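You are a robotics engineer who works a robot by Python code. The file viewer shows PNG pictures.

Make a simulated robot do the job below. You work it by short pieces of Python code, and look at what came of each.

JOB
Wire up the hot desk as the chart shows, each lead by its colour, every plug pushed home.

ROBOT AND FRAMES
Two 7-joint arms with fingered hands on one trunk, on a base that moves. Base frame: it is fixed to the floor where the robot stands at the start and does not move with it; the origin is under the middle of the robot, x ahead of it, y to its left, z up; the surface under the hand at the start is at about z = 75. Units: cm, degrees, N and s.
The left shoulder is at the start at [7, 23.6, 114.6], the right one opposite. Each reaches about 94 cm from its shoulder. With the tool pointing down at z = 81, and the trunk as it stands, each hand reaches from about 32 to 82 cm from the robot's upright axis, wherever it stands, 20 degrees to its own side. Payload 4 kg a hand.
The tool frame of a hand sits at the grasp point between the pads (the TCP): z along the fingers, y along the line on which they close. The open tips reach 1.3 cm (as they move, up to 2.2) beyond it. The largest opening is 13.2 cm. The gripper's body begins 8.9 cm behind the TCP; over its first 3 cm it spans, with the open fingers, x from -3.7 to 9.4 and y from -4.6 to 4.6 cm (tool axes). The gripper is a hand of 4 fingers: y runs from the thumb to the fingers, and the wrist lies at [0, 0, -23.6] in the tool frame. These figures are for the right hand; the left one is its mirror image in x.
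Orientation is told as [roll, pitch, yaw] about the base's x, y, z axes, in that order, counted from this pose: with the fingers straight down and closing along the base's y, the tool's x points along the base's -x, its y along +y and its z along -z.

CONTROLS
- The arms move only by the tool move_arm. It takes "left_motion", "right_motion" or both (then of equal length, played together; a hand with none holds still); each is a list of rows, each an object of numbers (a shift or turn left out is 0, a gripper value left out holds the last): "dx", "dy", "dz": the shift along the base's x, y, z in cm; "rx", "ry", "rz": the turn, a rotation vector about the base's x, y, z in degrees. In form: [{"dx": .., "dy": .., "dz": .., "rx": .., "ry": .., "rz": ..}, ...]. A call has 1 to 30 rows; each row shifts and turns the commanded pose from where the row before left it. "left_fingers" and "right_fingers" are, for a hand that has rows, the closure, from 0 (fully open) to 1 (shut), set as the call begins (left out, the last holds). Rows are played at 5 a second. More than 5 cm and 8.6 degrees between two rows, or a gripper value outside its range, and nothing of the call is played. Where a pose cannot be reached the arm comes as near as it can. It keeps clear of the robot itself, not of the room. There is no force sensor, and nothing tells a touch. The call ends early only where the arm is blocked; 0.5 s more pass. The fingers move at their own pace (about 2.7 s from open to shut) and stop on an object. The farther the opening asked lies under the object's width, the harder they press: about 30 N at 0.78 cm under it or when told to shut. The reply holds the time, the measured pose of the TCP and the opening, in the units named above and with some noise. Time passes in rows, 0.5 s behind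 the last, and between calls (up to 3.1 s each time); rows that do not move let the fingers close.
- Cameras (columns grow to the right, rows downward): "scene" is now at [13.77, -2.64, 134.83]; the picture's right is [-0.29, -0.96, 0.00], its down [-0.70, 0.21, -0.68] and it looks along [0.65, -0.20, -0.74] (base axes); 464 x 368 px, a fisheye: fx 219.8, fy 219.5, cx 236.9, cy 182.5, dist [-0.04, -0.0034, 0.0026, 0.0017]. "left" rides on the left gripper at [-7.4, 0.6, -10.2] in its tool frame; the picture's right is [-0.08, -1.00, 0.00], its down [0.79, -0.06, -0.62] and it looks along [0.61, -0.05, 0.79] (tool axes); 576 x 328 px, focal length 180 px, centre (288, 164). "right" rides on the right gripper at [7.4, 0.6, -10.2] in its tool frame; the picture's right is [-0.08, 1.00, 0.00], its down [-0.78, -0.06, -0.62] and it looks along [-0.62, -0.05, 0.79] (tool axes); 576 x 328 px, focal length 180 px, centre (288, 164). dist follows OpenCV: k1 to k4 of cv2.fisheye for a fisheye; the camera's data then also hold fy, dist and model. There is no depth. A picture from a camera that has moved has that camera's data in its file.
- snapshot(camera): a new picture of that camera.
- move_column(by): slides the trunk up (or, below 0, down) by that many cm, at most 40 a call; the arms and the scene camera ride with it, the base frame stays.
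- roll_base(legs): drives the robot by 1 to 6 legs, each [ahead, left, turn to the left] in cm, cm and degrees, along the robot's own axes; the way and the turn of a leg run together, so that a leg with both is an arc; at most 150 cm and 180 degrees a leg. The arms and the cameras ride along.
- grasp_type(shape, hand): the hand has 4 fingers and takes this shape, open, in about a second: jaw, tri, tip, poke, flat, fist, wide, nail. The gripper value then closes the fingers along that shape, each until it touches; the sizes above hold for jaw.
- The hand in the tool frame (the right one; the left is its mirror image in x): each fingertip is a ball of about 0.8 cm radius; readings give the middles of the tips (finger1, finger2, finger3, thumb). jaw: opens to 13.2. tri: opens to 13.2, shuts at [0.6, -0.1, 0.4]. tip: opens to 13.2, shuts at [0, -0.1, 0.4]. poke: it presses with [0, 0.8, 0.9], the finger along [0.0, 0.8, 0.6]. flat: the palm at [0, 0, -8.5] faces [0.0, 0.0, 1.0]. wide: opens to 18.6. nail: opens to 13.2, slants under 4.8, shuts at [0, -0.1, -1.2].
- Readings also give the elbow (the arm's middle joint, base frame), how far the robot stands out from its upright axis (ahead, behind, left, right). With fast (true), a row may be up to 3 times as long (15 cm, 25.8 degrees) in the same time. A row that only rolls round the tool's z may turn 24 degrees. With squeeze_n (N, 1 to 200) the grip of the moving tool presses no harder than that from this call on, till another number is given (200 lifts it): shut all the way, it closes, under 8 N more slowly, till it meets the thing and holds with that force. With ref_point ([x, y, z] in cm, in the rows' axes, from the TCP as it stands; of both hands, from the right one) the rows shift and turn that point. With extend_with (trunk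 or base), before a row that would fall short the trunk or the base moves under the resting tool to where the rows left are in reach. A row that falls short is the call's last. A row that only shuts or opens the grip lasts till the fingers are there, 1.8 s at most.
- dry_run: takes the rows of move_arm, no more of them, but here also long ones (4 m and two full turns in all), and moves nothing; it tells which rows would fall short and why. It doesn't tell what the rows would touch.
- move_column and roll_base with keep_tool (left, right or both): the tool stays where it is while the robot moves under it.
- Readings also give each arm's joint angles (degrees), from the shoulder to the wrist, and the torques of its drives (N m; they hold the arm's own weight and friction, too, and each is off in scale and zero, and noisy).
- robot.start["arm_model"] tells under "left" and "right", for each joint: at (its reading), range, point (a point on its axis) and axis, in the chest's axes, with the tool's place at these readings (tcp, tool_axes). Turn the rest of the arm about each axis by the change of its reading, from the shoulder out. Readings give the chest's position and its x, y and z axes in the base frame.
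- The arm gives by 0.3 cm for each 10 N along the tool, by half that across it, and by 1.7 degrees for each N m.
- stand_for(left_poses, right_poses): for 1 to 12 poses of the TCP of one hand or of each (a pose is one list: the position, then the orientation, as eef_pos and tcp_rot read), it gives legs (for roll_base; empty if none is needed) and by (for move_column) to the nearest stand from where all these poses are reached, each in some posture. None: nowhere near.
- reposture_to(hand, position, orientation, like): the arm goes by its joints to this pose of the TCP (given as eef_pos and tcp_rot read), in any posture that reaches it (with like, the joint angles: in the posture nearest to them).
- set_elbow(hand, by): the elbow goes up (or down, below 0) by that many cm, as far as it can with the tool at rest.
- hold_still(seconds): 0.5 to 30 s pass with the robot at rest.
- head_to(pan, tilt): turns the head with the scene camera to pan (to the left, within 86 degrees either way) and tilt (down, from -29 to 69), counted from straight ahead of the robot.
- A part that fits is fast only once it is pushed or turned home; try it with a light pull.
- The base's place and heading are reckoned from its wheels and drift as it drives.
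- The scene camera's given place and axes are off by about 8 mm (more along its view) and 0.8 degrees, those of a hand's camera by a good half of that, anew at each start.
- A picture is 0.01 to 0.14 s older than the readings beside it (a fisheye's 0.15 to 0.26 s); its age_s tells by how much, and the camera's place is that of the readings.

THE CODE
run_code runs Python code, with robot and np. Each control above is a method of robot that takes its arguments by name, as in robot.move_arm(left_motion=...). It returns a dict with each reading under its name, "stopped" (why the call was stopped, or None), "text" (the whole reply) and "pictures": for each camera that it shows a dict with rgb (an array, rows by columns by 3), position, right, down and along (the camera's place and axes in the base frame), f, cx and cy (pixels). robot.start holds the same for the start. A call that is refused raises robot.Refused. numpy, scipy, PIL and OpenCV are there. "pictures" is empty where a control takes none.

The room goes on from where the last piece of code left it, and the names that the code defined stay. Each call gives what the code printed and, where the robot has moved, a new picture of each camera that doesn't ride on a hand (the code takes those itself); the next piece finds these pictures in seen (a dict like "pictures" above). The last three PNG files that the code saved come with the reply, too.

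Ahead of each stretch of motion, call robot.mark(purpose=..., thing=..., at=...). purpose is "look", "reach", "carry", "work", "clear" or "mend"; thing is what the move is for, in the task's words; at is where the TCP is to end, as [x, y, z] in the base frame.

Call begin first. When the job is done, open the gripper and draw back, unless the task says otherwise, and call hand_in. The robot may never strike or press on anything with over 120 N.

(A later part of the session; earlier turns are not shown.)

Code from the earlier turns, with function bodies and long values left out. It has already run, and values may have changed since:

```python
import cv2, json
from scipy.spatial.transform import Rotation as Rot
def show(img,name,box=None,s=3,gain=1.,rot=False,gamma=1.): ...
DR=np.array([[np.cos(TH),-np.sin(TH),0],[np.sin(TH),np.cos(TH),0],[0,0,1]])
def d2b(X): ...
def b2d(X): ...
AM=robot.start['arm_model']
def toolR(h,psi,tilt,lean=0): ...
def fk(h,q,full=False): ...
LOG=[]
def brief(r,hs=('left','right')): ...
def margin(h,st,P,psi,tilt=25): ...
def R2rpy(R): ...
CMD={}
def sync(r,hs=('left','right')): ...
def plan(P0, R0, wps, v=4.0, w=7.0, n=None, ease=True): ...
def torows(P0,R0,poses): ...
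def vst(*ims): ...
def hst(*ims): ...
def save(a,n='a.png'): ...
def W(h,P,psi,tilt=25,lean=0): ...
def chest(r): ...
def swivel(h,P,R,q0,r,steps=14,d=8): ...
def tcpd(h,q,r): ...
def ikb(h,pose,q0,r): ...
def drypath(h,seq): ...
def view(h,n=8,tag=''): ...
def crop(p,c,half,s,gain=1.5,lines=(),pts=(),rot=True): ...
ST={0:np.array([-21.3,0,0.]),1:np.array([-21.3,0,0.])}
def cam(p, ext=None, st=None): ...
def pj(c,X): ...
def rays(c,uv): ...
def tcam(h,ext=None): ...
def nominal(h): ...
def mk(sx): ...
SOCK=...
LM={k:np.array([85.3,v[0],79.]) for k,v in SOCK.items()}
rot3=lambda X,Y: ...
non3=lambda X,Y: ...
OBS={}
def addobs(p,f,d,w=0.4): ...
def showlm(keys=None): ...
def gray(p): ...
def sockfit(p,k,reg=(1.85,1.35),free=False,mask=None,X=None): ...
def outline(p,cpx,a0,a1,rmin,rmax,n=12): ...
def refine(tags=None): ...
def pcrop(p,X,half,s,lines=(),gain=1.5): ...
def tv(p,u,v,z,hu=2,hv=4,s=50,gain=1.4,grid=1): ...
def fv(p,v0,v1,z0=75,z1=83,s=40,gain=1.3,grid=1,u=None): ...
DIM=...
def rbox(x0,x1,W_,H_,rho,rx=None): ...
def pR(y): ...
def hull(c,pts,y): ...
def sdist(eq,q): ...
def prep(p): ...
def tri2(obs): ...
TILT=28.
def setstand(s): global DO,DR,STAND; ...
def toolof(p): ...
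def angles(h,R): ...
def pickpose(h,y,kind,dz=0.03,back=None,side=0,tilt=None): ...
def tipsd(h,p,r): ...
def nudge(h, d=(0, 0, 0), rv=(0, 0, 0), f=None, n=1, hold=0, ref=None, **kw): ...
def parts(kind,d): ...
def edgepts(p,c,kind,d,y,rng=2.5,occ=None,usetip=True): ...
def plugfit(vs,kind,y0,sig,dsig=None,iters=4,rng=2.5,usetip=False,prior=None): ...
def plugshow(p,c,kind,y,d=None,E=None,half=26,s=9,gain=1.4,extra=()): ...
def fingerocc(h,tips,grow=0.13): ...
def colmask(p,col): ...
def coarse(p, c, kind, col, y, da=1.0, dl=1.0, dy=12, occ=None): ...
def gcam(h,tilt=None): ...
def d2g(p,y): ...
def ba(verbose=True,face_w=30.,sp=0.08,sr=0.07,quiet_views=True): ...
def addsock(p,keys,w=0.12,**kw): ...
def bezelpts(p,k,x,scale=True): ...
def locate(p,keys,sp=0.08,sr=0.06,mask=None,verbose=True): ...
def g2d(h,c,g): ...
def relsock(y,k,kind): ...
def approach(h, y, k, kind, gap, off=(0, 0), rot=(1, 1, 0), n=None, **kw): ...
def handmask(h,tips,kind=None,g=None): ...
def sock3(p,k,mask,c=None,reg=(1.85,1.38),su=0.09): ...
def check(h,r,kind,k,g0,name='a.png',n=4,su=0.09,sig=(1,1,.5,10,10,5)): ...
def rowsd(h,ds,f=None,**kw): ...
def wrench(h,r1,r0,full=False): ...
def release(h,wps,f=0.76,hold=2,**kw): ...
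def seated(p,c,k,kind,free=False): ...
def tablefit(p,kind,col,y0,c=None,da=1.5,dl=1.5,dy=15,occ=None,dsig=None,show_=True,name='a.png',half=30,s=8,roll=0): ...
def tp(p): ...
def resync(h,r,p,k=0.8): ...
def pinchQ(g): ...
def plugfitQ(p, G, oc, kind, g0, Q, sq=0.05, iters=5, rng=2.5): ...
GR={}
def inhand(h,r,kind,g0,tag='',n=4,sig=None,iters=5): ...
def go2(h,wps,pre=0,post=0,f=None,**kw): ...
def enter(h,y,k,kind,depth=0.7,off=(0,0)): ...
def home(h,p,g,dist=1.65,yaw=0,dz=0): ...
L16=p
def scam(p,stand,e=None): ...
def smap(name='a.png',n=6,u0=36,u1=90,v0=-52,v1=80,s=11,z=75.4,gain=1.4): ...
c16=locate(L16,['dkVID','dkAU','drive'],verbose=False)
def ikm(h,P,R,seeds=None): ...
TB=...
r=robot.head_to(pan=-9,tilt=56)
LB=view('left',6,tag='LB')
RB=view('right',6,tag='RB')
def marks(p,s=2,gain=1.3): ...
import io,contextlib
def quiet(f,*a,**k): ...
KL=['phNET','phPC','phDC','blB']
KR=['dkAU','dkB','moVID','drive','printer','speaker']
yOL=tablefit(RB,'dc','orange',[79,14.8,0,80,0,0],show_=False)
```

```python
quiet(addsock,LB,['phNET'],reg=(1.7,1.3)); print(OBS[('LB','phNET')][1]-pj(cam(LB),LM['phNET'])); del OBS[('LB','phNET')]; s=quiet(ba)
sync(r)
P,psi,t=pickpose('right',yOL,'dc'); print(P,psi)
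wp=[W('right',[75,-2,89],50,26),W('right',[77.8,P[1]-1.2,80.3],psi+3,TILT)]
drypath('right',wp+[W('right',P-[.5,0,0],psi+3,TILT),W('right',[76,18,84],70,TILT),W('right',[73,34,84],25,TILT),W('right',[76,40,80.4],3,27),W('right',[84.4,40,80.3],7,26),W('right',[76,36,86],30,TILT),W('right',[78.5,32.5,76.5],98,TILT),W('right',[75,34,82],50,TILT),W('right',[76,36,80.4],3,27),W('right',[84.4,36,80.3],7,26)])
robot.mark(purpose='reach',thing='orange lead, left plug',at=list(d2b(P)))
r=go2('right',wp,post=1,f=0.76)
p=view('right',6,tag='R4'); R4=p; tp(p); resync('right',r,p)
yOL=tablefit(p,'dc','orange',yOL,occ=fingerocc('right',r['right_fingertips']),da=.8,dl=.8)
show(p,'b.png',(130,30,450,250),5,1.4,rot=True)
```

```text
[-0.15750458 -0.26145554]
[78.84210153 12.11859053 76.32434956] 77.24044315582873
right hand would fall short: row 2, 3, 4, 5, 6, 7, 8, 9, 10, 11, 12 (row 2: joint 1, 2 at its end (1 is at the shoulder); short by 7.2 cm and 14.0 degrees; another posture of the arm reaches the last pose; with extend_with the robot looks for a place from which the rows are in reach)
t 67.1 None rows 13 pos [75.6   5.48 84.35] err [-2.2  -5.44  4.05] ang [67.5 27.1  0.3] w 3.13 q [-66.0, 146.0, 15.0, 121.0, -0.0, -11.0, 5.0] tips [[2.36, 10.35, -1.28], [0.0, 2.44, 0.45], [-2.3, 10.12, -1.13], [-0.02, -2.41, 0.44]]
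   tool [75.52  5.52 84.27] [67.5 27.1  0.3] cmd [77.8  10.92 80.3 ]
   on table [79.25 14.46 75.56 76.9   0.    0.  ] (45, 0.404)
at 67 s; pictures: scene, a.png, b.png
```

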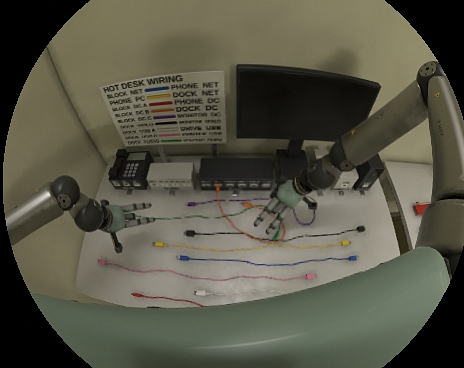

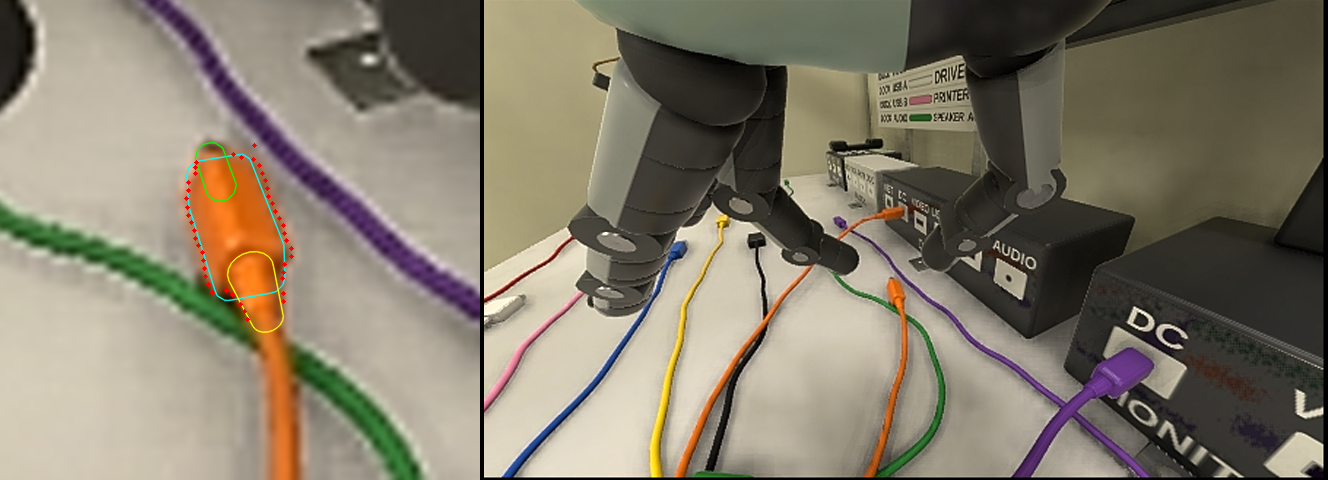

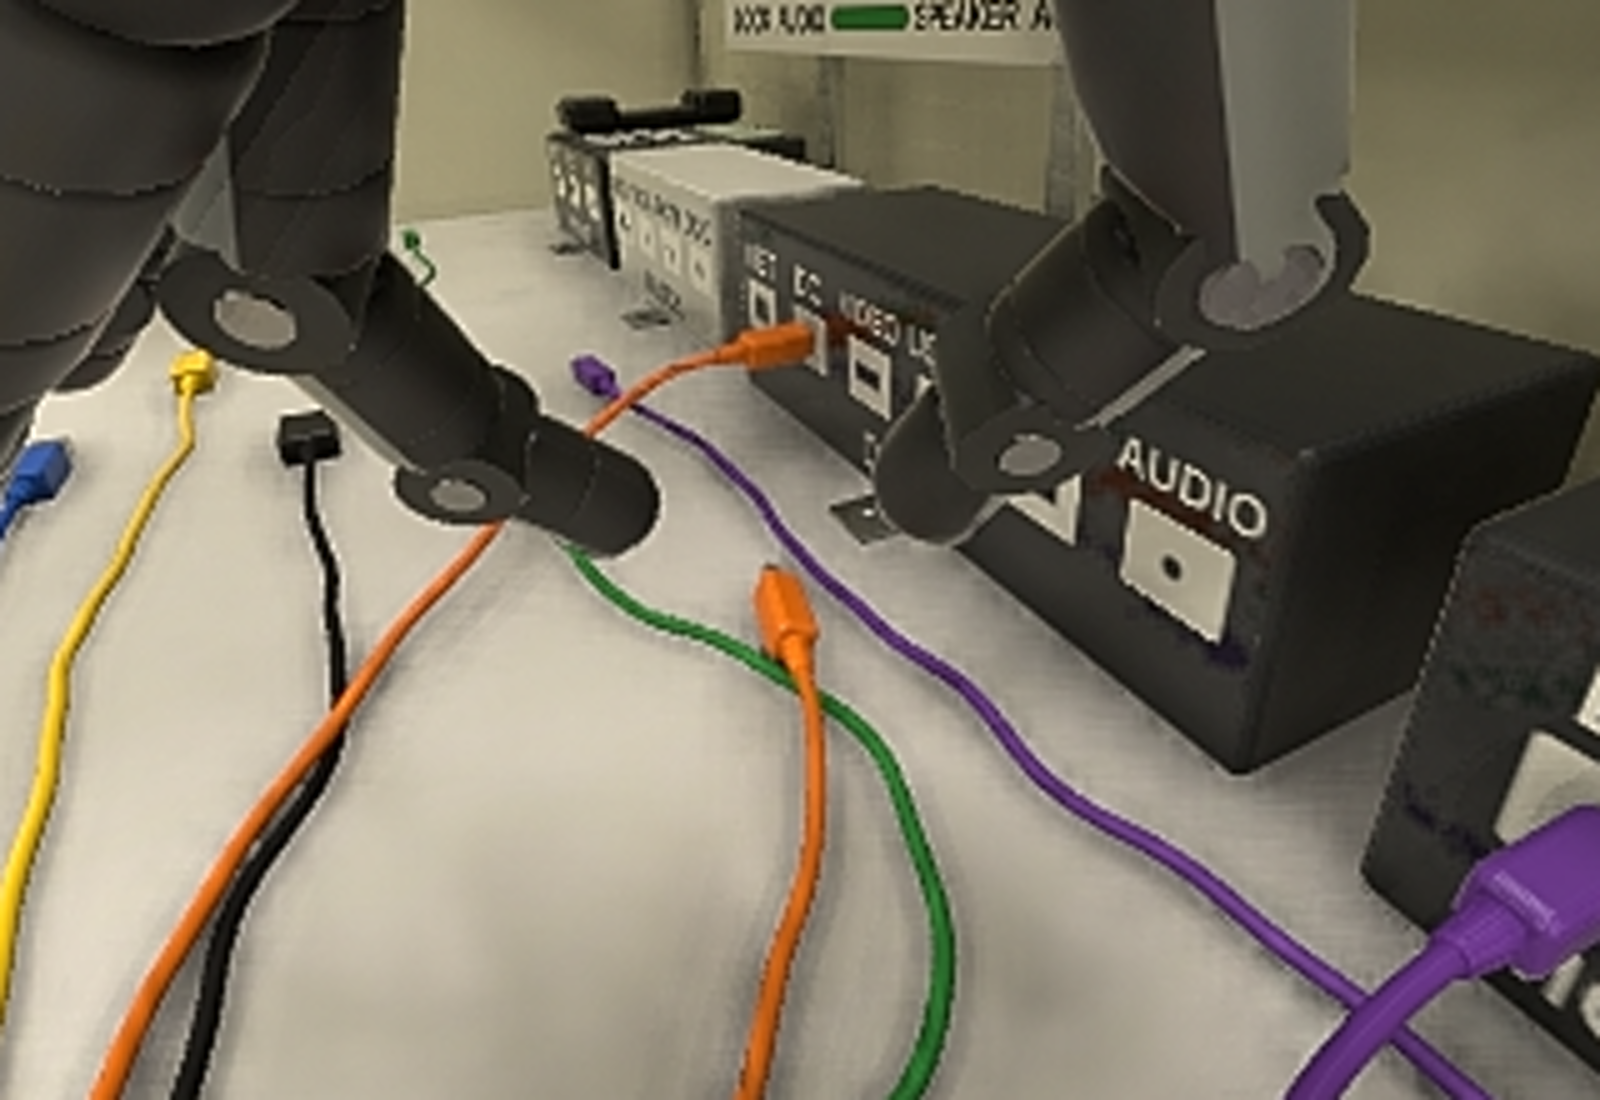

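```python
sync(r,('right',))
pre=W('right',[77.6,10.6,80.8],80,TILT)
fam=swivel('right',*pre,[70,40,-90,90,-50,-20,20],r,steps=8,d=14)
q0=np.array(r['right_joint angles'])
for o in fam:
    path=np.array([tcpd('right',q0+(np.array(o[1])-q0)*s_,r)[0] for s_ in np.linspace(0,1,11)])
    print(o,'u',path[:,0].min().round(),path[:,0].max().round(),'v',path[:,1].min().round(),path[:,1].max().round(),'z',path[:,2].min().round(),path[:,2].max().round())
```

```text
(-3, [96.0, 39.0, -140.0, 108.0, -16.0, -4.0, -11.0], 7, [35.0, -44.0, 1.0]) u 75.0 83.0 v -27.0 13.0 z 79.0 92.0
(-2, [88.0, 45.0, -127.0, 107.0, -26.0, -5.0, -16.0], 20, [33.0, -46.0, -3.0]) u 75.0 84.0 v -28.0 10.0 z 79.0 92.0
(-1, [79.0, 48.0, -113.0, 107.0, -34.0, -7.0, -21.0], 34, [31.0, -47.0, -6.0]) u 75.0 84.0 v -28.0 11.0 z 79.0 91.0
(1, [59.0, 51.0, -85.0, 105.0, -48.0, -12.0, -29.0], 36, [28.0, -48.0, -12.0]) u 75.0 84.0 v -28.0 10.0 z 79.0 91.0
(2, [49.0, 49.0, -72.0, 105.0, -55.0, -15.0, -32.0], 29, [26.0, -48.0, -16.0]) u 75.0 84.0 v -28.0 11.0 z 78.0 91.0
(3, [39.0, 46.0, -58.0, 104.0, -62.0, -19.0, -36.0], 22, [24.0, -47.0, -19.0]) u 75.0 84.0 v -27.0 11.0 z 78.0 90.0
(4, [31.0, 42.0, -44.0, 102.0, -70.0, -24.0, -40.0], 14, [23.0, -45.0, -22.0]) u 75.0 85.0 v -28.0 10.0 z 78.0 90.0
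(5, [24.0, 35.0, -31.0, 101.0, -79.0, -30.0, -44.0], 5, [21.0, -42.0, -26.0]) u 75.0 85.0 v -28.0 11.0 z 77.0 90.0
at 67 s; pictures: none, as the robot has not moved
```

```python
def track(h,q0,poses,r,sub=8):
    # min-norm prediction of the joints along a Cartesian path
    c,A=chest(r); rg=np.array(AM[h]['range']); q=np.array(q0,float); out=[]
    p0,R0=fk(h,q); prev=(c+A@p0,A@R0)
    for P1,R1 in poses:
        rv=Rot.from_matrix(R1@prev[1].T).as_rotvec()
        for i in range(1,sub+1):
            Pc=A.T@(prev[0]+(P1-prev[0])*i/sub-c); Rc=A.T@Rot.from_rotvec(rv*i/sub).as_matrix()@prev[1]
            for k in range(6):
                p_,Rt,pts,axs=fk(h,q,True); e=np.r_[Pc-p_,20*cv2.Rodrigues(Rc@Rt.T)[0].ravel()]; J=np.r_[np.cross(axs,p_-pts).T,20*axs.T]
                free=np.ones(7)
                for _ in range(3):
                    Jw=J*free; dq=np.degrees(Jw.T@np.linalg.solve(Jw@Jw.T+0.5*np.eye(6),e)); bad=((q+dq<rg[:,0])|(q+dq>rg[:,1]))&(free>0)
                    if not bad.any(): break
                    free[bad]=0
                q=np.clip(q+dq,rg[:,0],rg[:,1])
        prev=(P1,R1); out.append((q.copy(),np.linalg.norm(e)))
    return out
print('check vs. real:',[x[0].round() for x in track('right',[-19.8,100,10.5,131.2,-61.9,-12.9,42.2],[W('right',[75,-2,89],50,26),CMD['right']],r)])
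print('here:'); 
for o in swivel('right',*CMD['right'],q0,r,steps=8,d=12): print('  ',o)
for P_,ps,t in [([72,0,90],45,25),([70,-5,92],25,25),([66,-3,90],30,25),([64,0,88],20,25),([68,2,88],10,25),([62,0,90],50,20)]:
    q1,e=track('right',q0,[W('right',P_,ps,t)],r)[0]; print(P_,ps,q1.round(),round(e,2))
    for o in fam[1:6:2]:
        path=np.array([tcpd('right',q1+(np.array(o[1])-q1)*s_,r)[0] for s_ in np.linspace(0,1,11)])
        print('     ',o[1][:3],'u',path[:,0].min().round(),path[:,0].max().round(),'v',path[:,1].min().round(),path[:,1].max().round(),'z',path[:,2].min().round(),path[:,2].max().round())
```

```text
check vs. real: [array([-59., 120.,  23., 130., -24., -17.,   9.]), array([-65., 144.,  16., 121.,  -2., -10.,   4.])]
here:
[72, 0, 90] 45 [-52. 140.   9. 137.  -9. -24.  25.] 0.0
      [88.0, 45.0, -127.0] u 72.0 78.0 v -21.0 10.0 z 81.0 93.0
      [59.0, 51.0, -85.0] u 72.0 79.0 v -22.0 10.0 z 81.0 93.0
      [39.0, 46.0, -58.0] u 72.0 80.0 v -22.0 11.0 z 80.0 92.0
[70, -5, 92] 25 [-62. 108.  36. 142. -46. -31.  39.] 0.95
      [88.0, 45.0, -127.0] u 71.0 78.0 v -12.0 13.0 z 81.0 92.0
      [59.0, 51.0, -85.0] u 71.0 79.0 v -15.0 10.0 z 81.0 92.0
      [39.0, 46.0, -58.0] u 71.0 77.0 v -17.0 11.0 z 80.0 92.0
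[66, -3, 90] 30 [-62. 114.  26. 142. -34. -31.  31.] 2.68
      [88.0, 45.0, -127.0] u 68.0 78.0 v -12.0 12.0 z 81.0 89.0
      [59.0, 51.0, -85.0] u 68.0 79.0 v -15.0 10.0 z 80.0 89.0
      [39.0, 46.0, -58.0] u 68.0 77.0 v -17.0 11.0 z 79.0 89.0
[64, 0, 88] 20 [-66. 146.  18. 143. -22. -44.  64.] 2.87
      [88.0, 45.0, -127.0] u 66.0 78.0 v -25.0 10.0 z 79.0 91.0
      [59.0, 51.0, -85.0] u 66.0 79.0 v -27.0 10.0 z 79.0 91.0
      [39.0, 46.0, -58.0] u 66.0 77.0 v -26.0 11.0 z 79.0 91.0
[68, 2, 88] 10 [-66. 147.  28. 143. -36. -44.  83.] 1.6
      [88.0, 45.0, -127.0] u 68.0 78.0 v -26.0 10.0 z 80.0 93.0
      [59.0, 51.0, -85.0] u 68.0 79.0 v -27.0 10.0 z 80.0 94.0
      [39.0, 46.0, -58.0] u 68.0 79.0 v -27.0 11.0 z 79.0 93.0
[62, 0, 90] 50 [-63. 122.  28. 143. -34. -23.  21.] 2.85
      [88.0, 45.0, -127.0] u 64.0 78.0 v -13.0 12.0 z 81.0 89.0
      [59.0, 51.0, -85.0] u 64.0 79.0 v -15.0 10.0 z 81.0 89.0
      [39.0, 46.0, -58.0] u 64.0 77.0 v -17.0 11.0 z 80.0 89.0
at 67 s; pictures: none, as the robot has not moved
```

```python
def handpts(h):
    sx=1 if h=='right' else -1
    return np.array([[0,-6.3,-4.4],[0,-3.5,1.3],[0,3.4,1.3],[3.1,11,-0.5],[-3.1,11,-0.5],[9.4*sx,2.5,-8.9],[9.4*sx,-1.5,-8.9],[-3.7*sx,4.6,-9],[-3.7*sx,-4.6,-9],[0,-5,-23],[0,5,-23]])
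def sweep(h,qa,qb,r):
    for s_ in np.linspace(0,1,9):
        P_,R_=tcpd(h,np.array(qa)+(np.array(qb)-qa)*s_,r); X=P_+handpts(h)@R_.T
        print('  ',P_.round(0),'max u',X[:,0].max().round(1),'at z',X[X[:,0].argmax(),2].round(0),'min z',X[:,2].min().round(1))
back=W('right',[73,-5,92],25,25); pre=W('right',[76.3,8.5,83.5],78,TILT)
qb,e=track('right',q0,[back],r)[0]; print(qb.round(),e)
qt=ikb('right',pre,[88,45,-127,107,-26,-5,-16],r)[0]; 
qt=np.array([o for o in swivel('right',*pre,qt,r,steps=6,d=8) if o[1][2]<-118][-1][1]); print(qt)
sweep('right',qb,qt,r)
seq=[W('right',P-[.5,0,0],psi+3,TILT),W('right',[76,18,84],70,TILT),W('right',[73,34,84],25,TILT),W('right',[76,40,80.4],3,27),W('right',[84.4,40,80.3],7,26),W('right',[76,36,86],30,TILT),W('right',[78.5,32.5,76.5],98,TILT),W('right',[75,34,82],50,TILT),W('right',[76,36,80.4],3,27),W('right',[84.4,36,80.3],7,26)]
for q_,e in track('right',qt,seq,r): print(q_.round(),round(e,2))
```

```text
[-45. 137.   5. 140. -16. -29.  44.] 1.535439613807598e-11
[  87.   52. -121.  114.  -32.   -8.  -16.]
   [73. -5. 92.] max u 75.0 at z 91.0 min z 90.8
   [ 76. -15.  94.] max u 78.0 at z 93.0 min z 92.3
   [ 76. -20.  93.] max u 77.7 at z 92.0 min z 92.0
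   [ 76. -20.  91.] max u 76.8 at z 89.0 min z 89.2
   [ 75. -15.  87.] max u 76.8 at z 85.0 min z 85.3
   [75. -7. 85.] max u 77.4 at z 83.0 min z 82.7
   [75.  1. 84.] max u 78.4 at z 92.0 min z 81.8
   [75.  7. 83.] max u 79.7 at z 86.0 min z 81.8
   [76.  9. 83.] max u 81.8 at z 87.0 min z 82.3
[  79.   41. -121.   99.  -25.   -6.  -20.] 0.0
[  84.   38. -116.  113.  -35.  -18.    2.] 0.0
[  75.   -1. -103.   94.  -71.  -43.   76.] 0.0
[  69.  -19. -102.   60.  -73.  -41.   84.] 0.0
[  72.  -19. -104.   46.  -62.  -31.   64.] 0.0
[  80.   -1. -104.   90.  -65.  -37.   66.] 0.0
[  80.    7. -124.   75.  -27.    9.  -17.] 0.0
[  78.    8. -110.   95.  -46.  -32.   37.] 0.0
[  68.  -12. -100.   70.  -76.  -45.   87.] 0.0
[  72.  -10. -101.   59.  -64.  -36.   67.] 0.0
at 67 s; pictures: none, as the robot has not moved
```

```python
def drypath(h,seq,must=True):
    x=robot.dry_run(**{h+'_motion':torows(*CMD[h],seq)}); t=x['text'].split('\n')[0]; print(t)
    if must and 'every row' not in t: raise RuntimeError('path not reachable')
bk=[W('right',[75,-2,89],50,26),W('right',[75.5,-7,92],35,24)]
qb=track('right',q0,bk,r)[-1][0]; print(qb.round()); sweep('right',qb,qt,r)
drypath('right',bk)
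robot.mark(purpose='mend',thing='orange lead, left plug (arm at its shoulder limit)',at=list(pre[0]))
r=go2('right',bk)
sweep('right',r['right_joint angles'],qt,r)
```

```text
[-41. 134.  -0. 134. -12. -16.  28.]
   [76. -7. 92.] max u 77.9 at z 91.0 min z 90.8
   [ 78. -16.  94.] max u 79.8 at z 93.0 min z 92.2
   [ 77. -20.  93.] max u 79.0 at z 92.0 min z 91.5
   [ 76. -19.  90.] max u 77.9 at z 88.0 min z 88.3
   [ 76. -14.  86.] max u 77.7 at z 85.0 min z 84.7
   [76. -6. 84.] max u 78.0 at z 82.0 min z 82.4
   [75.  2. 84.] max u 78.8 at z 92.0 min z 81.7
   [75.  7. 83.] max u 79.9 at z 86.0 min z 81.8
   [76.  9. 83.] max u 81.8 at z 87.0 min z 82.3
every row is in reach
t 69.3 None rows 7 pos [75.81 -7.15 92.07] err [ 0.31 -0.15  0.07] ang [35.1 23.9 -0.3] w 3.13 q [-40.0, 125.0, 5.0, 134.0, -22.0, -17.0, 26.0] tips [[2.36, 10.35, -1.28], [0.0, 2.44, 0.45], [-2.3, 10.12, -1.13], [-0.02, -2.41, 0.44]]
   [75. -7. 92.] max u 77.8 at z 91.0 min z 90.9
   [ 77. -14.  93.] max u 79.1 at z 92.0 min z 91.5
   [ 77. -17.  91.] max u 78.5 at z 90.0 min z 90.1
   [ 76. -16.  89.] max u 77.8 at z 87.0 min z 87.1
   [ 76. -10.  86.] max u 77.8 at z 84.0 min z 84.2
   [75. -3. 84.] max u 78.1 at z 92.0 min z 82.4
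   [75.  4. 84.] max u 78.8 at z 92.0 min z 81.8
   [75.  8. 83.] max u 79.8 at z 86.0 min z 81.8
   [76.  9. 83.] max u 81.8 at z 87.0 min z 82.0
at 69 s; pictures: scene
```

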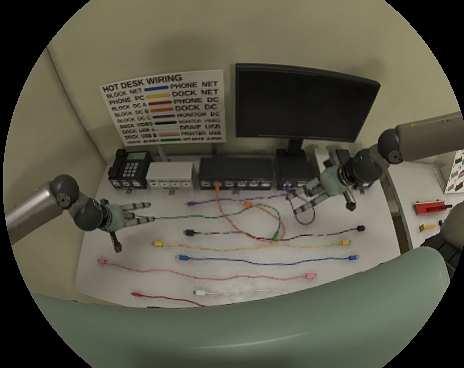

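```python
robot.mark(purpose='reach',thing='orange lead, left plug',at=list(d2b(P)))
r=robot.reposture_to(hand='right',position=list(pre[0]),orientation=list(R2rpy(pre[1])),like=list(qt)); brief(r,('right',)); sync(r,('right',))
p=view('right',6,tag='R5'); R5=p; tp(p)
drypath('right',seq,False)
addsock(R4,['dkAU']); addsock(R5,['dkAU'],w=0.2); s=ba()
vs=[(x,cam(x),None) for x in (RB,R4,R5)]
y,d,E,q=plugfit(vs,'dc',[79.3,14.4,75.7,77,0,25],[1,1,.5,10,5,30],None,iters=6); print(y.round(2),q)
save(vst(hst(*[plugshow(p_,c,'dc',y,d,e,22,10) for (p_,c,_),e in zip(vs,E)]),hst(*[pcrop(p_,y[:3]-[.4,1.6,0],22,10) for p_ in (L16,R4,R5)])))
```

```text
t 74.5 stopped None base [30.26, 2.41, -11.7] chest [30.98, 2.26, 128.28]
  right pos(desk) [76.27  8.58 83.52] rot [0.4, -28.0, 57.2] w 3.14 q [84.9, 53.3, -117.5, 114.4, -34.1, -8.4, -16.8]
   tool [76.42  8.61 83.52] [77.9 27.9  0.2] cmd [76.27  8.58 83.52]
every row is in reach
  dkAU [ 0.08 -0.13] [116. -86. -95.] 12.2
  dkAU [-0.06  0.06] [120. -91. -93.] 9.7
EXT L [ 0.05  0.17  0.55 -0.15  0.02  1.63] +- [0.11 0.1  0.05 0.04 0.04 0.06]
EXT R [-0.16 -0.37 -0.57 -0.54  0.17 -0.43] +- [0.14 0.12 0.09 0.05 0.06 0.08]
{0: [-20.62, -0.53, -2.42], 1: [-20.16, -0.62, -2.71], 2: [-20.67, -0.61, -2.06]} [0.79 0.97] zs 79.172
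[79.67 15.05 75.14 75.85 -4.6  27.71] (151, 0.274)
at 75 s; pictures: scene, a.png
```

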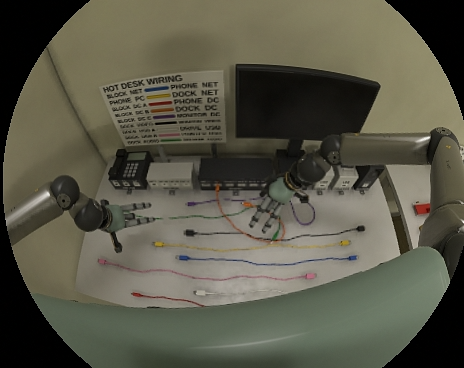

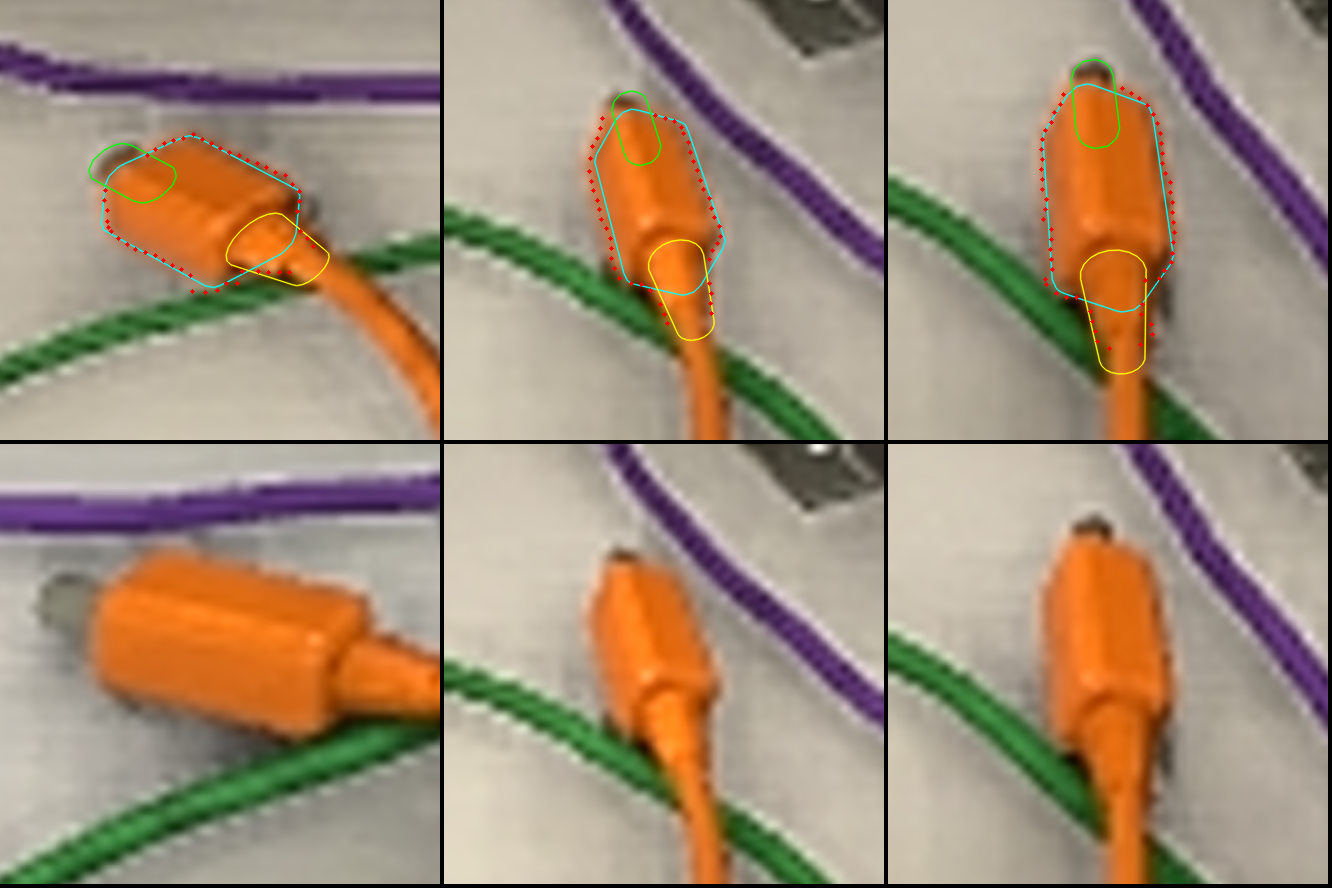

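```python
ims=[]
for p_,c in [(L16,c16),(R4,cam(R4)),(R5,cam(R5))]:
    y,d,E,q=plugfit([(p_,c,None)],'dc',[79.3,14.35,75.72,77,0,32],[1,1,0,10,2,15],None,iters=6); print(y.round(2),q); ims.append(plugshow(p_,c,'dc',y,d,E[0],22,9))
yOL=y
save(hst(*ims,tv(R5,79,12.5,75.3,hu=4,hv=4,s=50)))
```

```text
[79.36 14.3  75.72 76.44 -0.47 29.51] (76, 0.14)
[7.923e+01 1.428e+01 7.572e+01 7.608e+01 7.000e-02 2.622e+01] (45, 0.085)
[79.43 14.29 75.72 76.1  -0.1  24.51] (57, 0.148)
at 75 s; pictures: a.png
```

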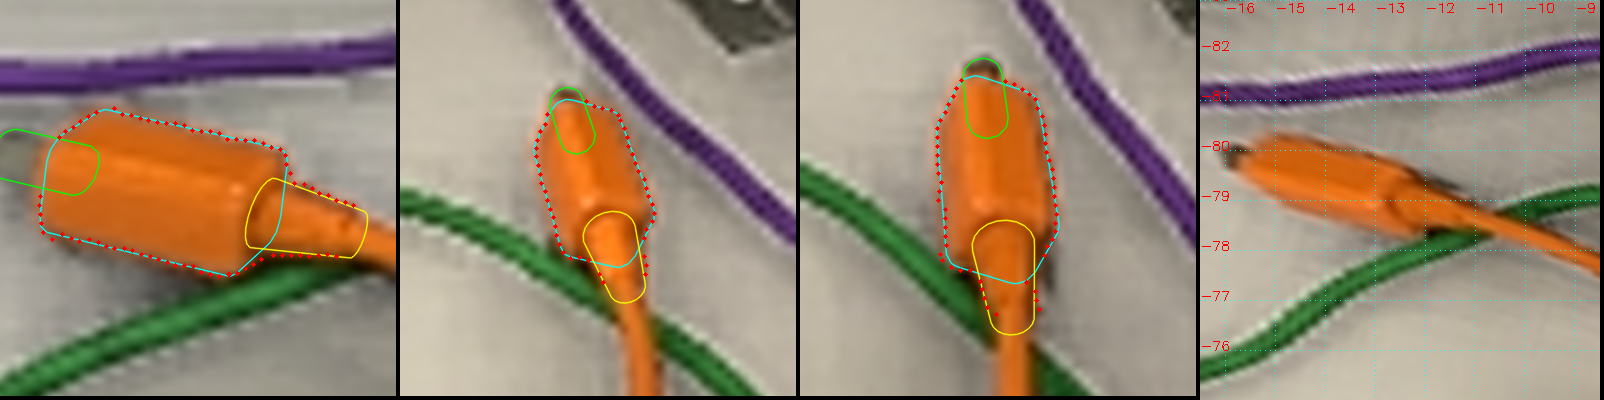

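```python
ZPICK=76.42
def pickpose(h,y,kind,dz=0.,back=None,side=0,tilt=None,yawoff=None):
    tilt=TILT if tilt is None else tilt; yo=(3 if h=='right' else -3) if yawoff is None else yawoff
    f=np.array([np.cos(np.radians(y[3])),np.sin(np.radians(y[3])),0]); l=np.array([-f[1],f[0],0]); R=toolR(h,y[3]+yo,tilt)
    P=np.array(y[:3])-f*(back or DIM[kind][0]-0.40)+side*l; P=P-R[:,2]*0.45+R[:,1]*0.1; P[2]=ZPICK+dz
    return P,y[3]+yo,tilt
def rel(h,p,r,y): print('   tips rel. plug',((tipsd(h,p,r)-y[:3])@pR(np.r_[y[:4],0,0])).round(2).tolist())
yOL=np.array([79.34,14.29,75.72,76.2,0,26]); resync('right',r,R5)
P,psi,t=pickpose('right',yOL,'dc'); print(P,psi)
r=go2('right',[W('right',P+[-.1,-.3,2],psi,t),W('right',P,psi,t)],post=1,v=2)
p=view('right',4,tag='R6'); R6=p; tp(p); oc=fingerocc('right',r['right_fingertips']); print(r['right_joint torques'])
y,d,E,q=plugfit([(p,cam(p),oc)],'dc',yOL,[1,1,0.04,10,2,15],None,iters=6); print(y.round(2),q); rel('right',p,r,y)
save(hst(plugshow(p,cam(p),'dc',y,d,E[0]),crop(p,pj(gcam('right'),[0,0,-.5]),(65,26),9,1.7)))
```

```text
[78.68695242 12.00356792 76.42      ] 79.2
t 76.2 None rows 7 pos [78.77 12.03 76.56] err [0.08 0.02 0.14] ang [79.4 28.1 -0.7] w 3.14 q [76.0, 43.0, -117.0, 100.0, -28.0, -8.0, -22.0] tips [[2.36, 10.35, -1.28], [0.0, 2.44, 0.45], [-2.3, 10.12, -1.13], [0.04, -2.45, 0.3]]
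   tool [78.75 12.12 76.49] [79.4 28.1 -0.7] cmd [78.69 12.   76.42]
[13.42, 2.73, 6.03, 0.92, 0.38, 0.0, -0.09]
[79.27 14.4  75.71 76.35  0.56 25.  ] (68, 0.153)
   tips rel. plug [[-5.56, 10.17, 0.66], [-2.26, 2.41, 0.35], [-1.38, 10.18, 2.73], [-2.11, -2.47, 0.53]]
at 76 s; pictures: scene, a.png
```

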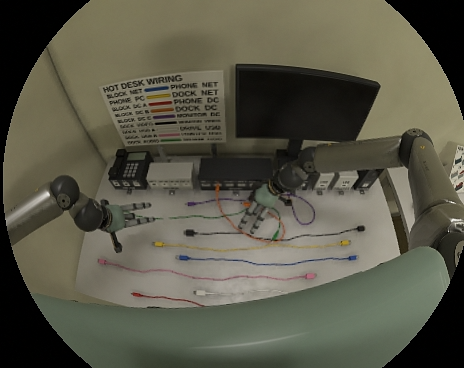

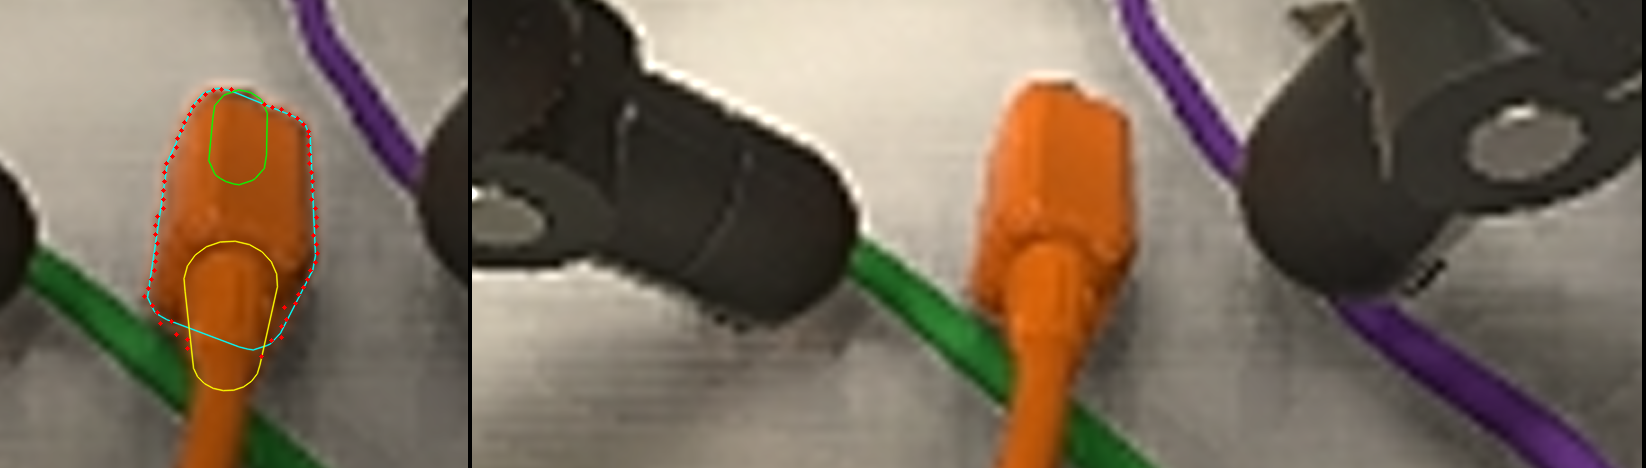

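```python
r=rowsd('right',[(0,0,-0.12),(0,0,0),(0,0,0),(0,0,0),(0,0,0),(0,0,0)],f=1.0,squeeze_n=25)
p=view('right',4,tag='R7'); R7=p; tp(p); oc=fingerocc('right',r['right_fingertips']); G=gcam('right')
out=[]
for roll in (0,25):
    g=np.array([2.45,-0.3,-0.95,-3,0,roll]); g=coarse(p,G,'dc','orange',g,.6,.6,15,oc)
    g,_,E,q=plugfit([(p,G,oc)],'dc',g,[1,1,.3,10,3,20],None,iters=6); print(g.round(2),q); out.append((g,E[0]))
save(hst(*[plugshow(p,G,'dc',g,None,E,s=8) for g,E in out],crop(p,pj(G,[0,0,-.5]),(50,26),8,1.7)))
```

```text
t 77.9 None pos [78.82 12.05 76.57] err [0.13 0.04 0.27] ang [79.3 28.3 -0.6] w 1.12 tips [[2.36, 10.35, -1.28], [-0.07, 0.58, 0.65], [-2.36, 10.02, -1.0], [0.01, -2.42, 0.28]] tq [13.92, 3.45, 5.42, -0.19, -0.01, -0.14, 0.0]
   tool [78.94 12.03 76.38] [79.2 28.2 -0.7] cmd [78.69 12.   76.3 ]
[ 2.48 -0.95 -0.92 -5.55 -0.26  2.4 ] (43, 0.295)
[ 2.59 -0.95 -0.97 -5.23 -0.83  5.27] (43, 0.246)
at 78 s; pictures: scene, a.png
```

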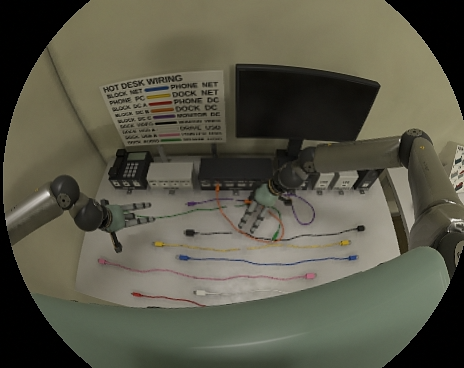

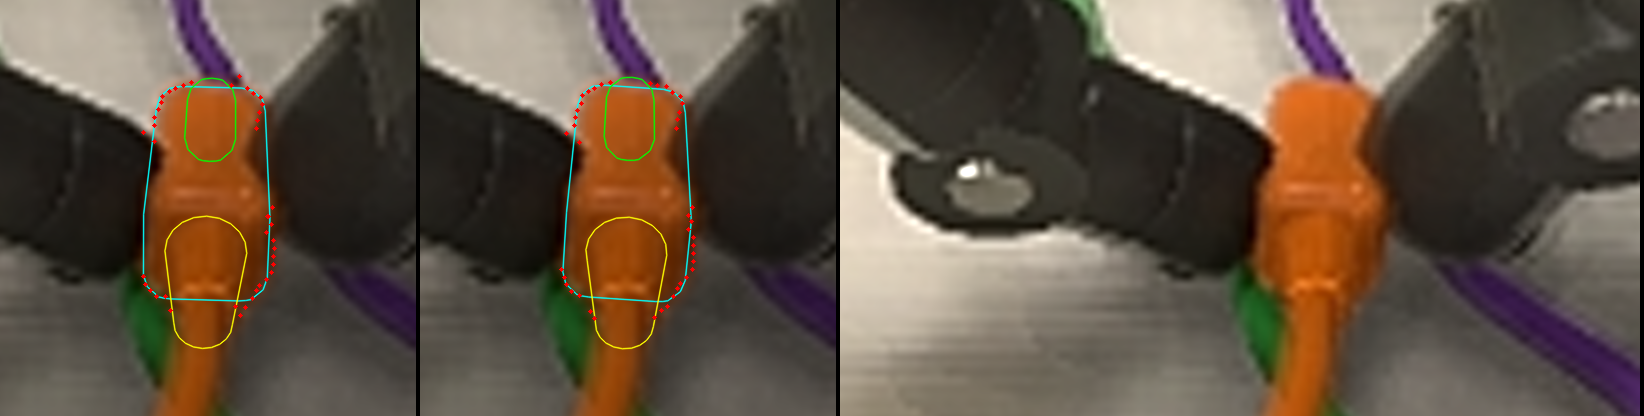

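```python
g=out[1][0]
robot.mark(purpose='carry',thing='orange lead to BLOCK DC B',at=list(d2b([82.8,40.3,80.2])))
P0=b2d(CMD['right'][0])
r=go2('right',[W('right',P0+[-0.6,0.5,3.5],79,TILT)],v=1.5)
p=view('right',4,tag='R8'); R8=p; oc=fingerocc('right',r['right_fingertips'])
g=np.array([2.5,-0.5,-0.95,-4,0,2]); g=coarse(p,G,'dc','orange',g,.4,.7,12,oc)
g,_,E,q=plugfit([(p,G,oc)],'dc',g,[1,1,.3,10,5,10],None,iters=6); print(g.round(2),q,pinchQ(g))
save(hst(plugshow(p,G,'dc',g,None,E[0],s=8),crop(p,pj(G,[0,0,-.5])-[0,15],(90,52),4,1.5)))
```

```text
t 79.7 None rows 4 pos [78.   12.41 79.72] err [-0.08 -0.09 -0.08] ang [79.4 27.9 -0.3] w 0.89 q [80.0, 44.0, -117.0, 106.0, -31.0, -9.0, -18.0] tips [[2.4, 8.39, 0.12], [-0.02, 0.27, 0.52], [-2.26, 7.98, 0.28], [0.05, -2.11, 0.31]]
[ 2.48 -0.94 -0.93 -5.41 -0.72  5.07] (27, 0.079) [-2.27044199  0.04400856  0.50668236]
at 80 s; pictures: scene, a.png
```

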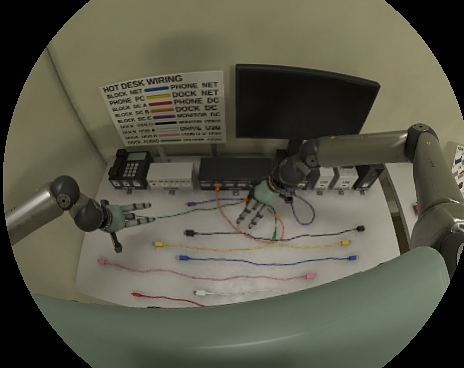

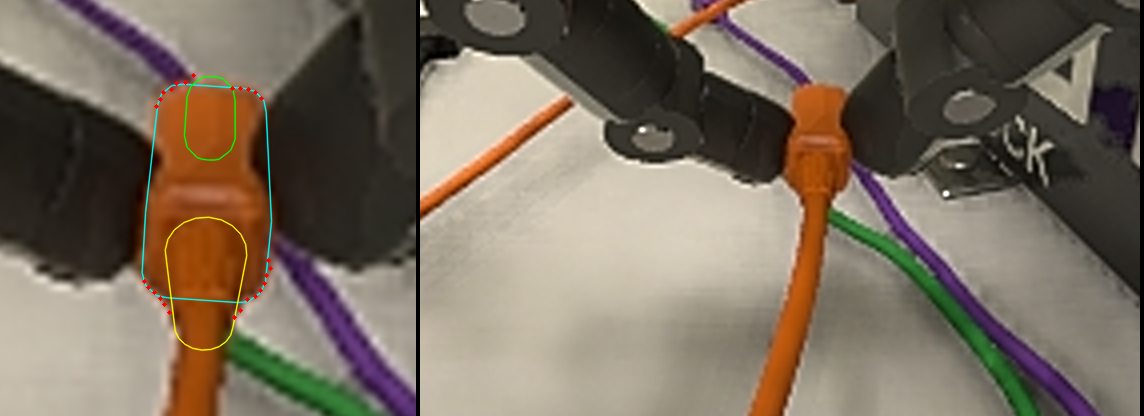

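```python
GR['right']=pinchQ(g); gO=g.copy()
def goboth(wl,wr,v=3.5,w=7,post=1,fl=None,fr=None,dry=True):
    a=plan(*CMD['left'],wl,v,w); b=plan(*CMD['right'],wr,v,w); n=max(len(a),len(b))+post
    a+= [a[-1]]*(n-len(a)); b+=[b[-1]]*(n-len(b)); kw=dict(left_motion=torows(*CMD['left'],a),right_motion=torows(*CMD['right'],b))
    x=robot.dry_run(**kw); t=x['text'].split('\n')[0]; print(t)
    if 'every row' not in t: raise RuntimeError('not reachable')
    if fl is not None: kw['left_fingers']=fl
    if fr is not None: kw['right_fingers']=fr
    r=robot.move_arm(**kw); CMD['left']=a[-1]; CMD['right']=b[-1]; LOG.append(r)
    for h in('left','right'): print(h,'t',r['clock'],r['stopped'],'pos',b2d(r[h+'_eef_pos']).round(2),'err',((np.array(r[h+'_eef_pos'])-CMD[h][0])@DR).round(2),'q',np.round(r[h+'_joint angles']).tolist(),'w',r[h+'_grip_width'])
    return r
def socketpose(h,g,k,kind,gap,dz=0.,pitch=-1.5):
    # hand pose that puts the held plug on the socket's axis
    R=toolR(h,-g[3],TILT+pitch); Gd=R@toolR(h,0,TILT).T; tip=g[:3]+pR(g)@[DIM[kind][4],0,0]
    return LM[k]+[-gap,0,dz]-Gd@tip,-g[3],TILT+pitch
wl=[W('left',[60,64,92],55,25)]
print([(q_.round(),round(e,2)) for q_,e in track('left',r['left_joint angles'],wl,r)])
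P,psi,t=socketpose('right',g,'blB','dc',5,0.2); print(P,psi)
wr=[W('right',[76,19,84],68,TILT),W('right',[73.5,32,84],35,TILT),W('right',[74,P[1]-1,81.5],10,t),W('right',P,psi,t)]
r=goboth(wl,wr)
p,g,y=check('right',r,'dc','blB',gO); tp(p); print(r['right_fingertips'])
```

```text
[(array([  87.,   80., -103.,  134.,  -84.,  -36.,  102.]), np.float64(0.0))]
[76.77201227 40.80000548 80.38411765] 5.4092731298105035
every row is in reach
left t 83.8 None pos [60.03 64.18 91.96] err [ 0.03  0.18 -0.04] q [81.0, 80.0, -97.0, 135.0, -85.0, -37.0, 102.0] w 3.48
right t 83.8 None pos [76.77 40.59 80.26] err [-0.   -0.21 -0.12] q [68.0, -19.0, -99.0, 59.0, -72.0, -43.0, 78.0] w 0.79
   in hand [ 2.45 -0.87 -0.98 -2.98  0.24  0.01] slip [-0.03 -0.02] bias 0.12 24 0.15
   sock3 blB cam shift [-0.01  0.23  0.19] [101. -19. -89.] res 4.0 hole px 28
   front-socket [-6.14  0.04  0.09] tip-socket [-5.14  0.08  0.06] yaw/pitch/roll [ 2.4  1.6 -0.4]
   tool [76.67 40.56 80.12] [ 5.4 26.6 -0.3] cmd [76.77 40.8  80.38]
[[2.27, 7.8, 0.4], [-0.02, 0.27, 0.52], [-2.3, 7.8, 0.33], [0.05, -2.11, 0.31]]
at 84 s; pictures: scene, a.png
```

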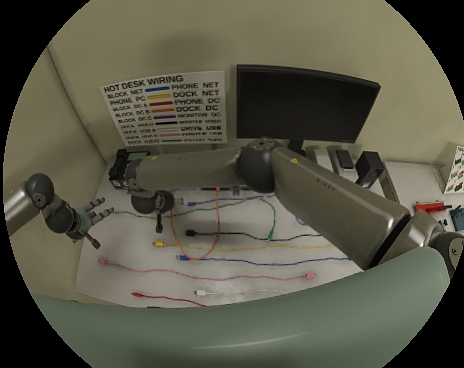

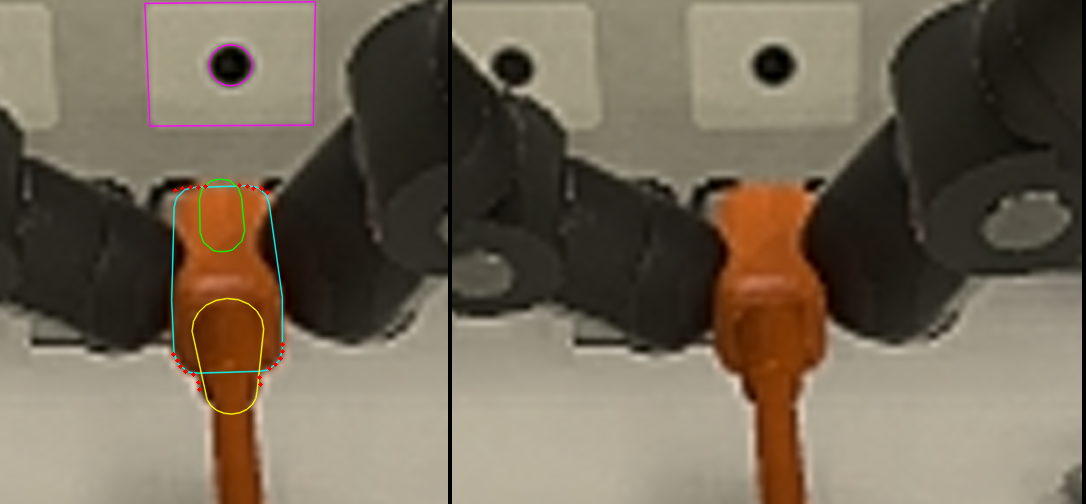

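```python
tg=approach('right',y,'blB','dc',1.5,rot=(.8,.4,0))
r=go2('right',[tg],post=1,v=1.6)
p,g,y=check('right',r,'dc','blB',g); tp(p); rfree=r
```

```text
t 84.9 None rows 5 pos [80.48 40.55 80.11] err [ 0.06 -0.28 -0.17] ang [ 3.6 27.1 -0.4] w 0.79 q [70.0, -20.0, -101.0, 52.0, -68.0, -39.0, 74.0] tips [[2.27, 7.8, 0.4], [-0.02, 0.27, 0.52], [-2.3, 7.8, 0.33], [0.05, -2.11, 0.31]]
   in hand [ 2.45 -0.92 -0.99 -3.53  0.35 -1.97] slip [-0.02 -0.02] bias -0.07 26 0.16
   sock3 blB cam shift [0.01 0.17 0.11] [ 87. -13. -78.] res 4.0 hole px 34
   front-socket [-2.45 -0.22  0.  ] tip-socket [-1.45 -0.22 -0.02] yaw/pitch/roll [-0.1  1.2 -2.3]
   tool [80.35 40.48 80.09] [ 3.4 27.2 -0.3] cmd [80.43 40.83 80.28]
at 85 s; pictures: scene, a.png
```

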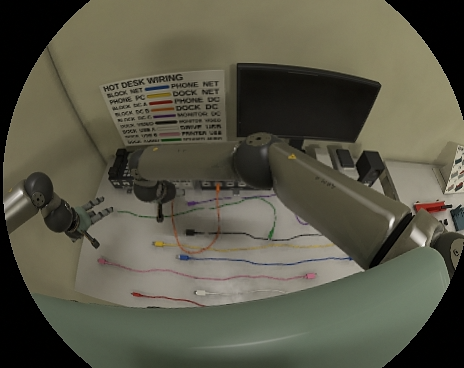

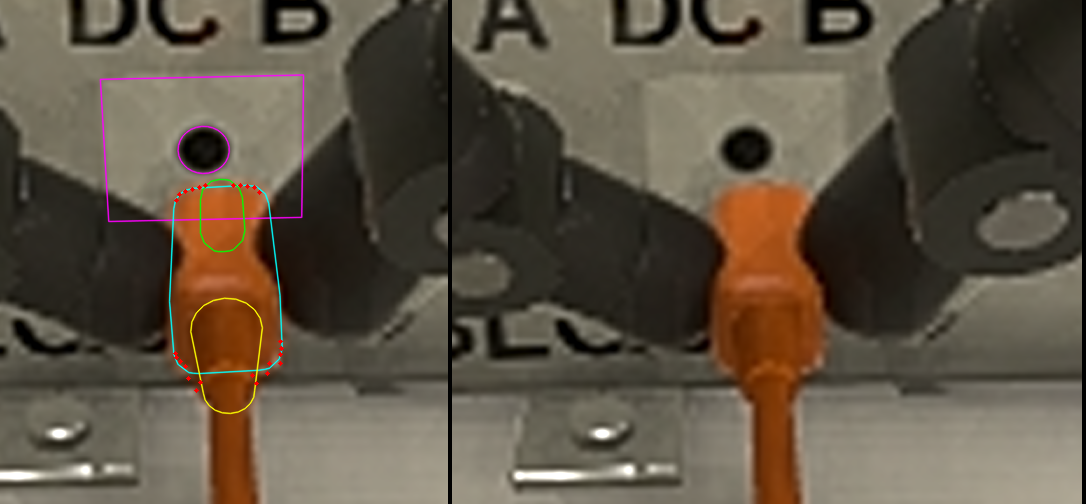

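```python
robot.mark(purpose='work',thing='orange plug into BLOCK DC B',at=list(d2b([82.8,40.8,80.2])))
def tomouth(h,y,k,kind,gap=0.35,off=(0,0)):
    tip=y[:3]+pR(y)@[DIM[kind][4],0,0]; d=LM[k]-tip+[-gap,*off]
    return rowsd(h,[(d[0]*.5,d[1],d[2]),(d[0]*.5,0,0),(0,0,0)])
r=tomouth('right',y,'blB','dc')
p,g,y=check('right',r,'dc','blB',g); tp(p); rfree=r
```

```text
t 85.7 None pos [81.5  40.97 80.18] err [-0.03 -0.08 -0.12] ang [ 3.6 27.2 -0.4] w 0.79 tips [[2.27, 7.8, 0.4], [-0.02, 0.27, 0.52], [-2.3, 7.8, 0.33], [0.05, -2.11, 0.31]] tq [18.64, -2.59, 6.3, 0.18, 0.47, -0.63, -0.05]
   in hand [ 2.42 -0.92 -0.96 -4.06 -1.09 -1.8 ] slip [-0.06 -0.04] bias 0.03 27 0.14
   sock3 blB cam shift [0.01 0.23 0.09] [ 67.  -9. -40.] res 5.8 hole px 3
   front-socket [-1.35  0.13 -0.03] tip-socket [-0.35  0.12 -0.02] yaw/pitch/roll [-0.5 -0.5 -2.3]
   tool [81.48 40.78 80.03] [ 3.5 27.4 -0.4] cmd [81.53 41.05 80.3 ]
at 86 s; pictures: scene, a.png
```

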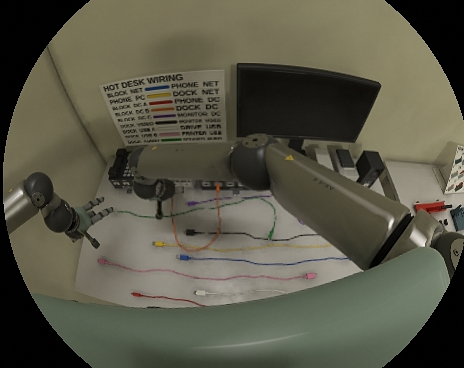

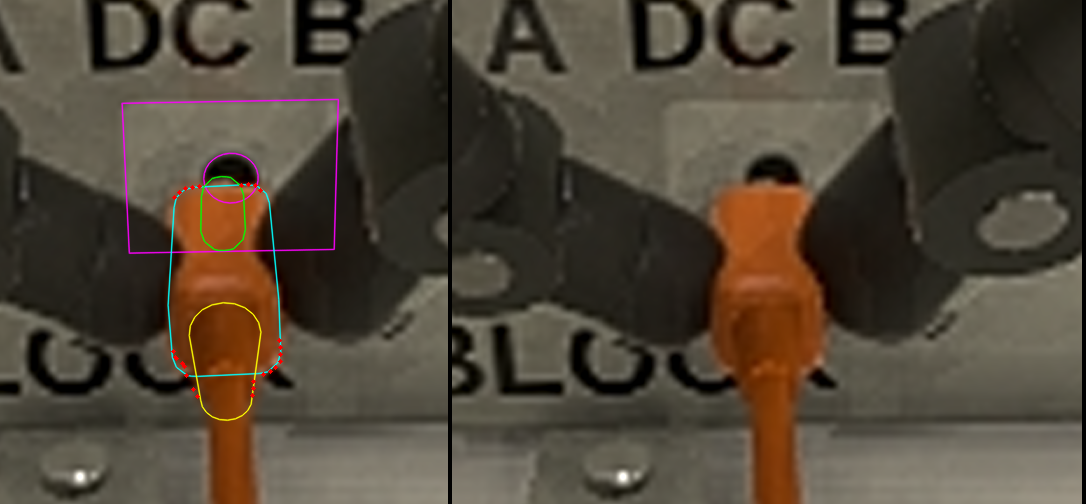

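```python
r=rowsd('right',[(0.15,-0.07,0.02),(0.3,0,0),(0.3,0,0),(0.3,0,0),(0,0,0)]); wrench('right',r,rfree)
p,g,y=check('right',r,'dc','blB',g); tp(p)
```

```text
t 87.2 None pos [82.42 40.92 80.2 ] err [-0.16 -0.06 -0.12] ang [ 3.6 27.2 -0.4] w 0.76 tips [[2.27, 7.8, 0.4], [0.0, 0.38, 0.66], [-2.3, 7.8, 0.33], [-0.02, -1.87, 0.17]] tq [19.87, -1.92, 6.18, -1.0, 0.82, -1.35, -0.09]
   push force (desk) [3.3 0.5 0.2] res [-0.46 -0.58 -0.   -0.17 -0.01 -0.07 -0.04]
   in hand [ 2.38 -0.9  -1.14 -5.    3.72  2.66] slip [-0.05 -0.03] bias 0.06 21 0.15
   sock3 blB cam shift [0.   0.15 0.13] [40. 17. -0.] res 4.3 hole px 0
   front-socket [-0.55  0.14 -0.06] tip-socket [ 0.44  0.12 -0.14] yaw/pitch/roll [-1.5  4.5  2.2]
   tool [82.33 40.86 80.15] [ 3.5 27.2 -0.4] cmd [82.58 40.98 80.32]
at 87 s; pictures: scene, a.png
```

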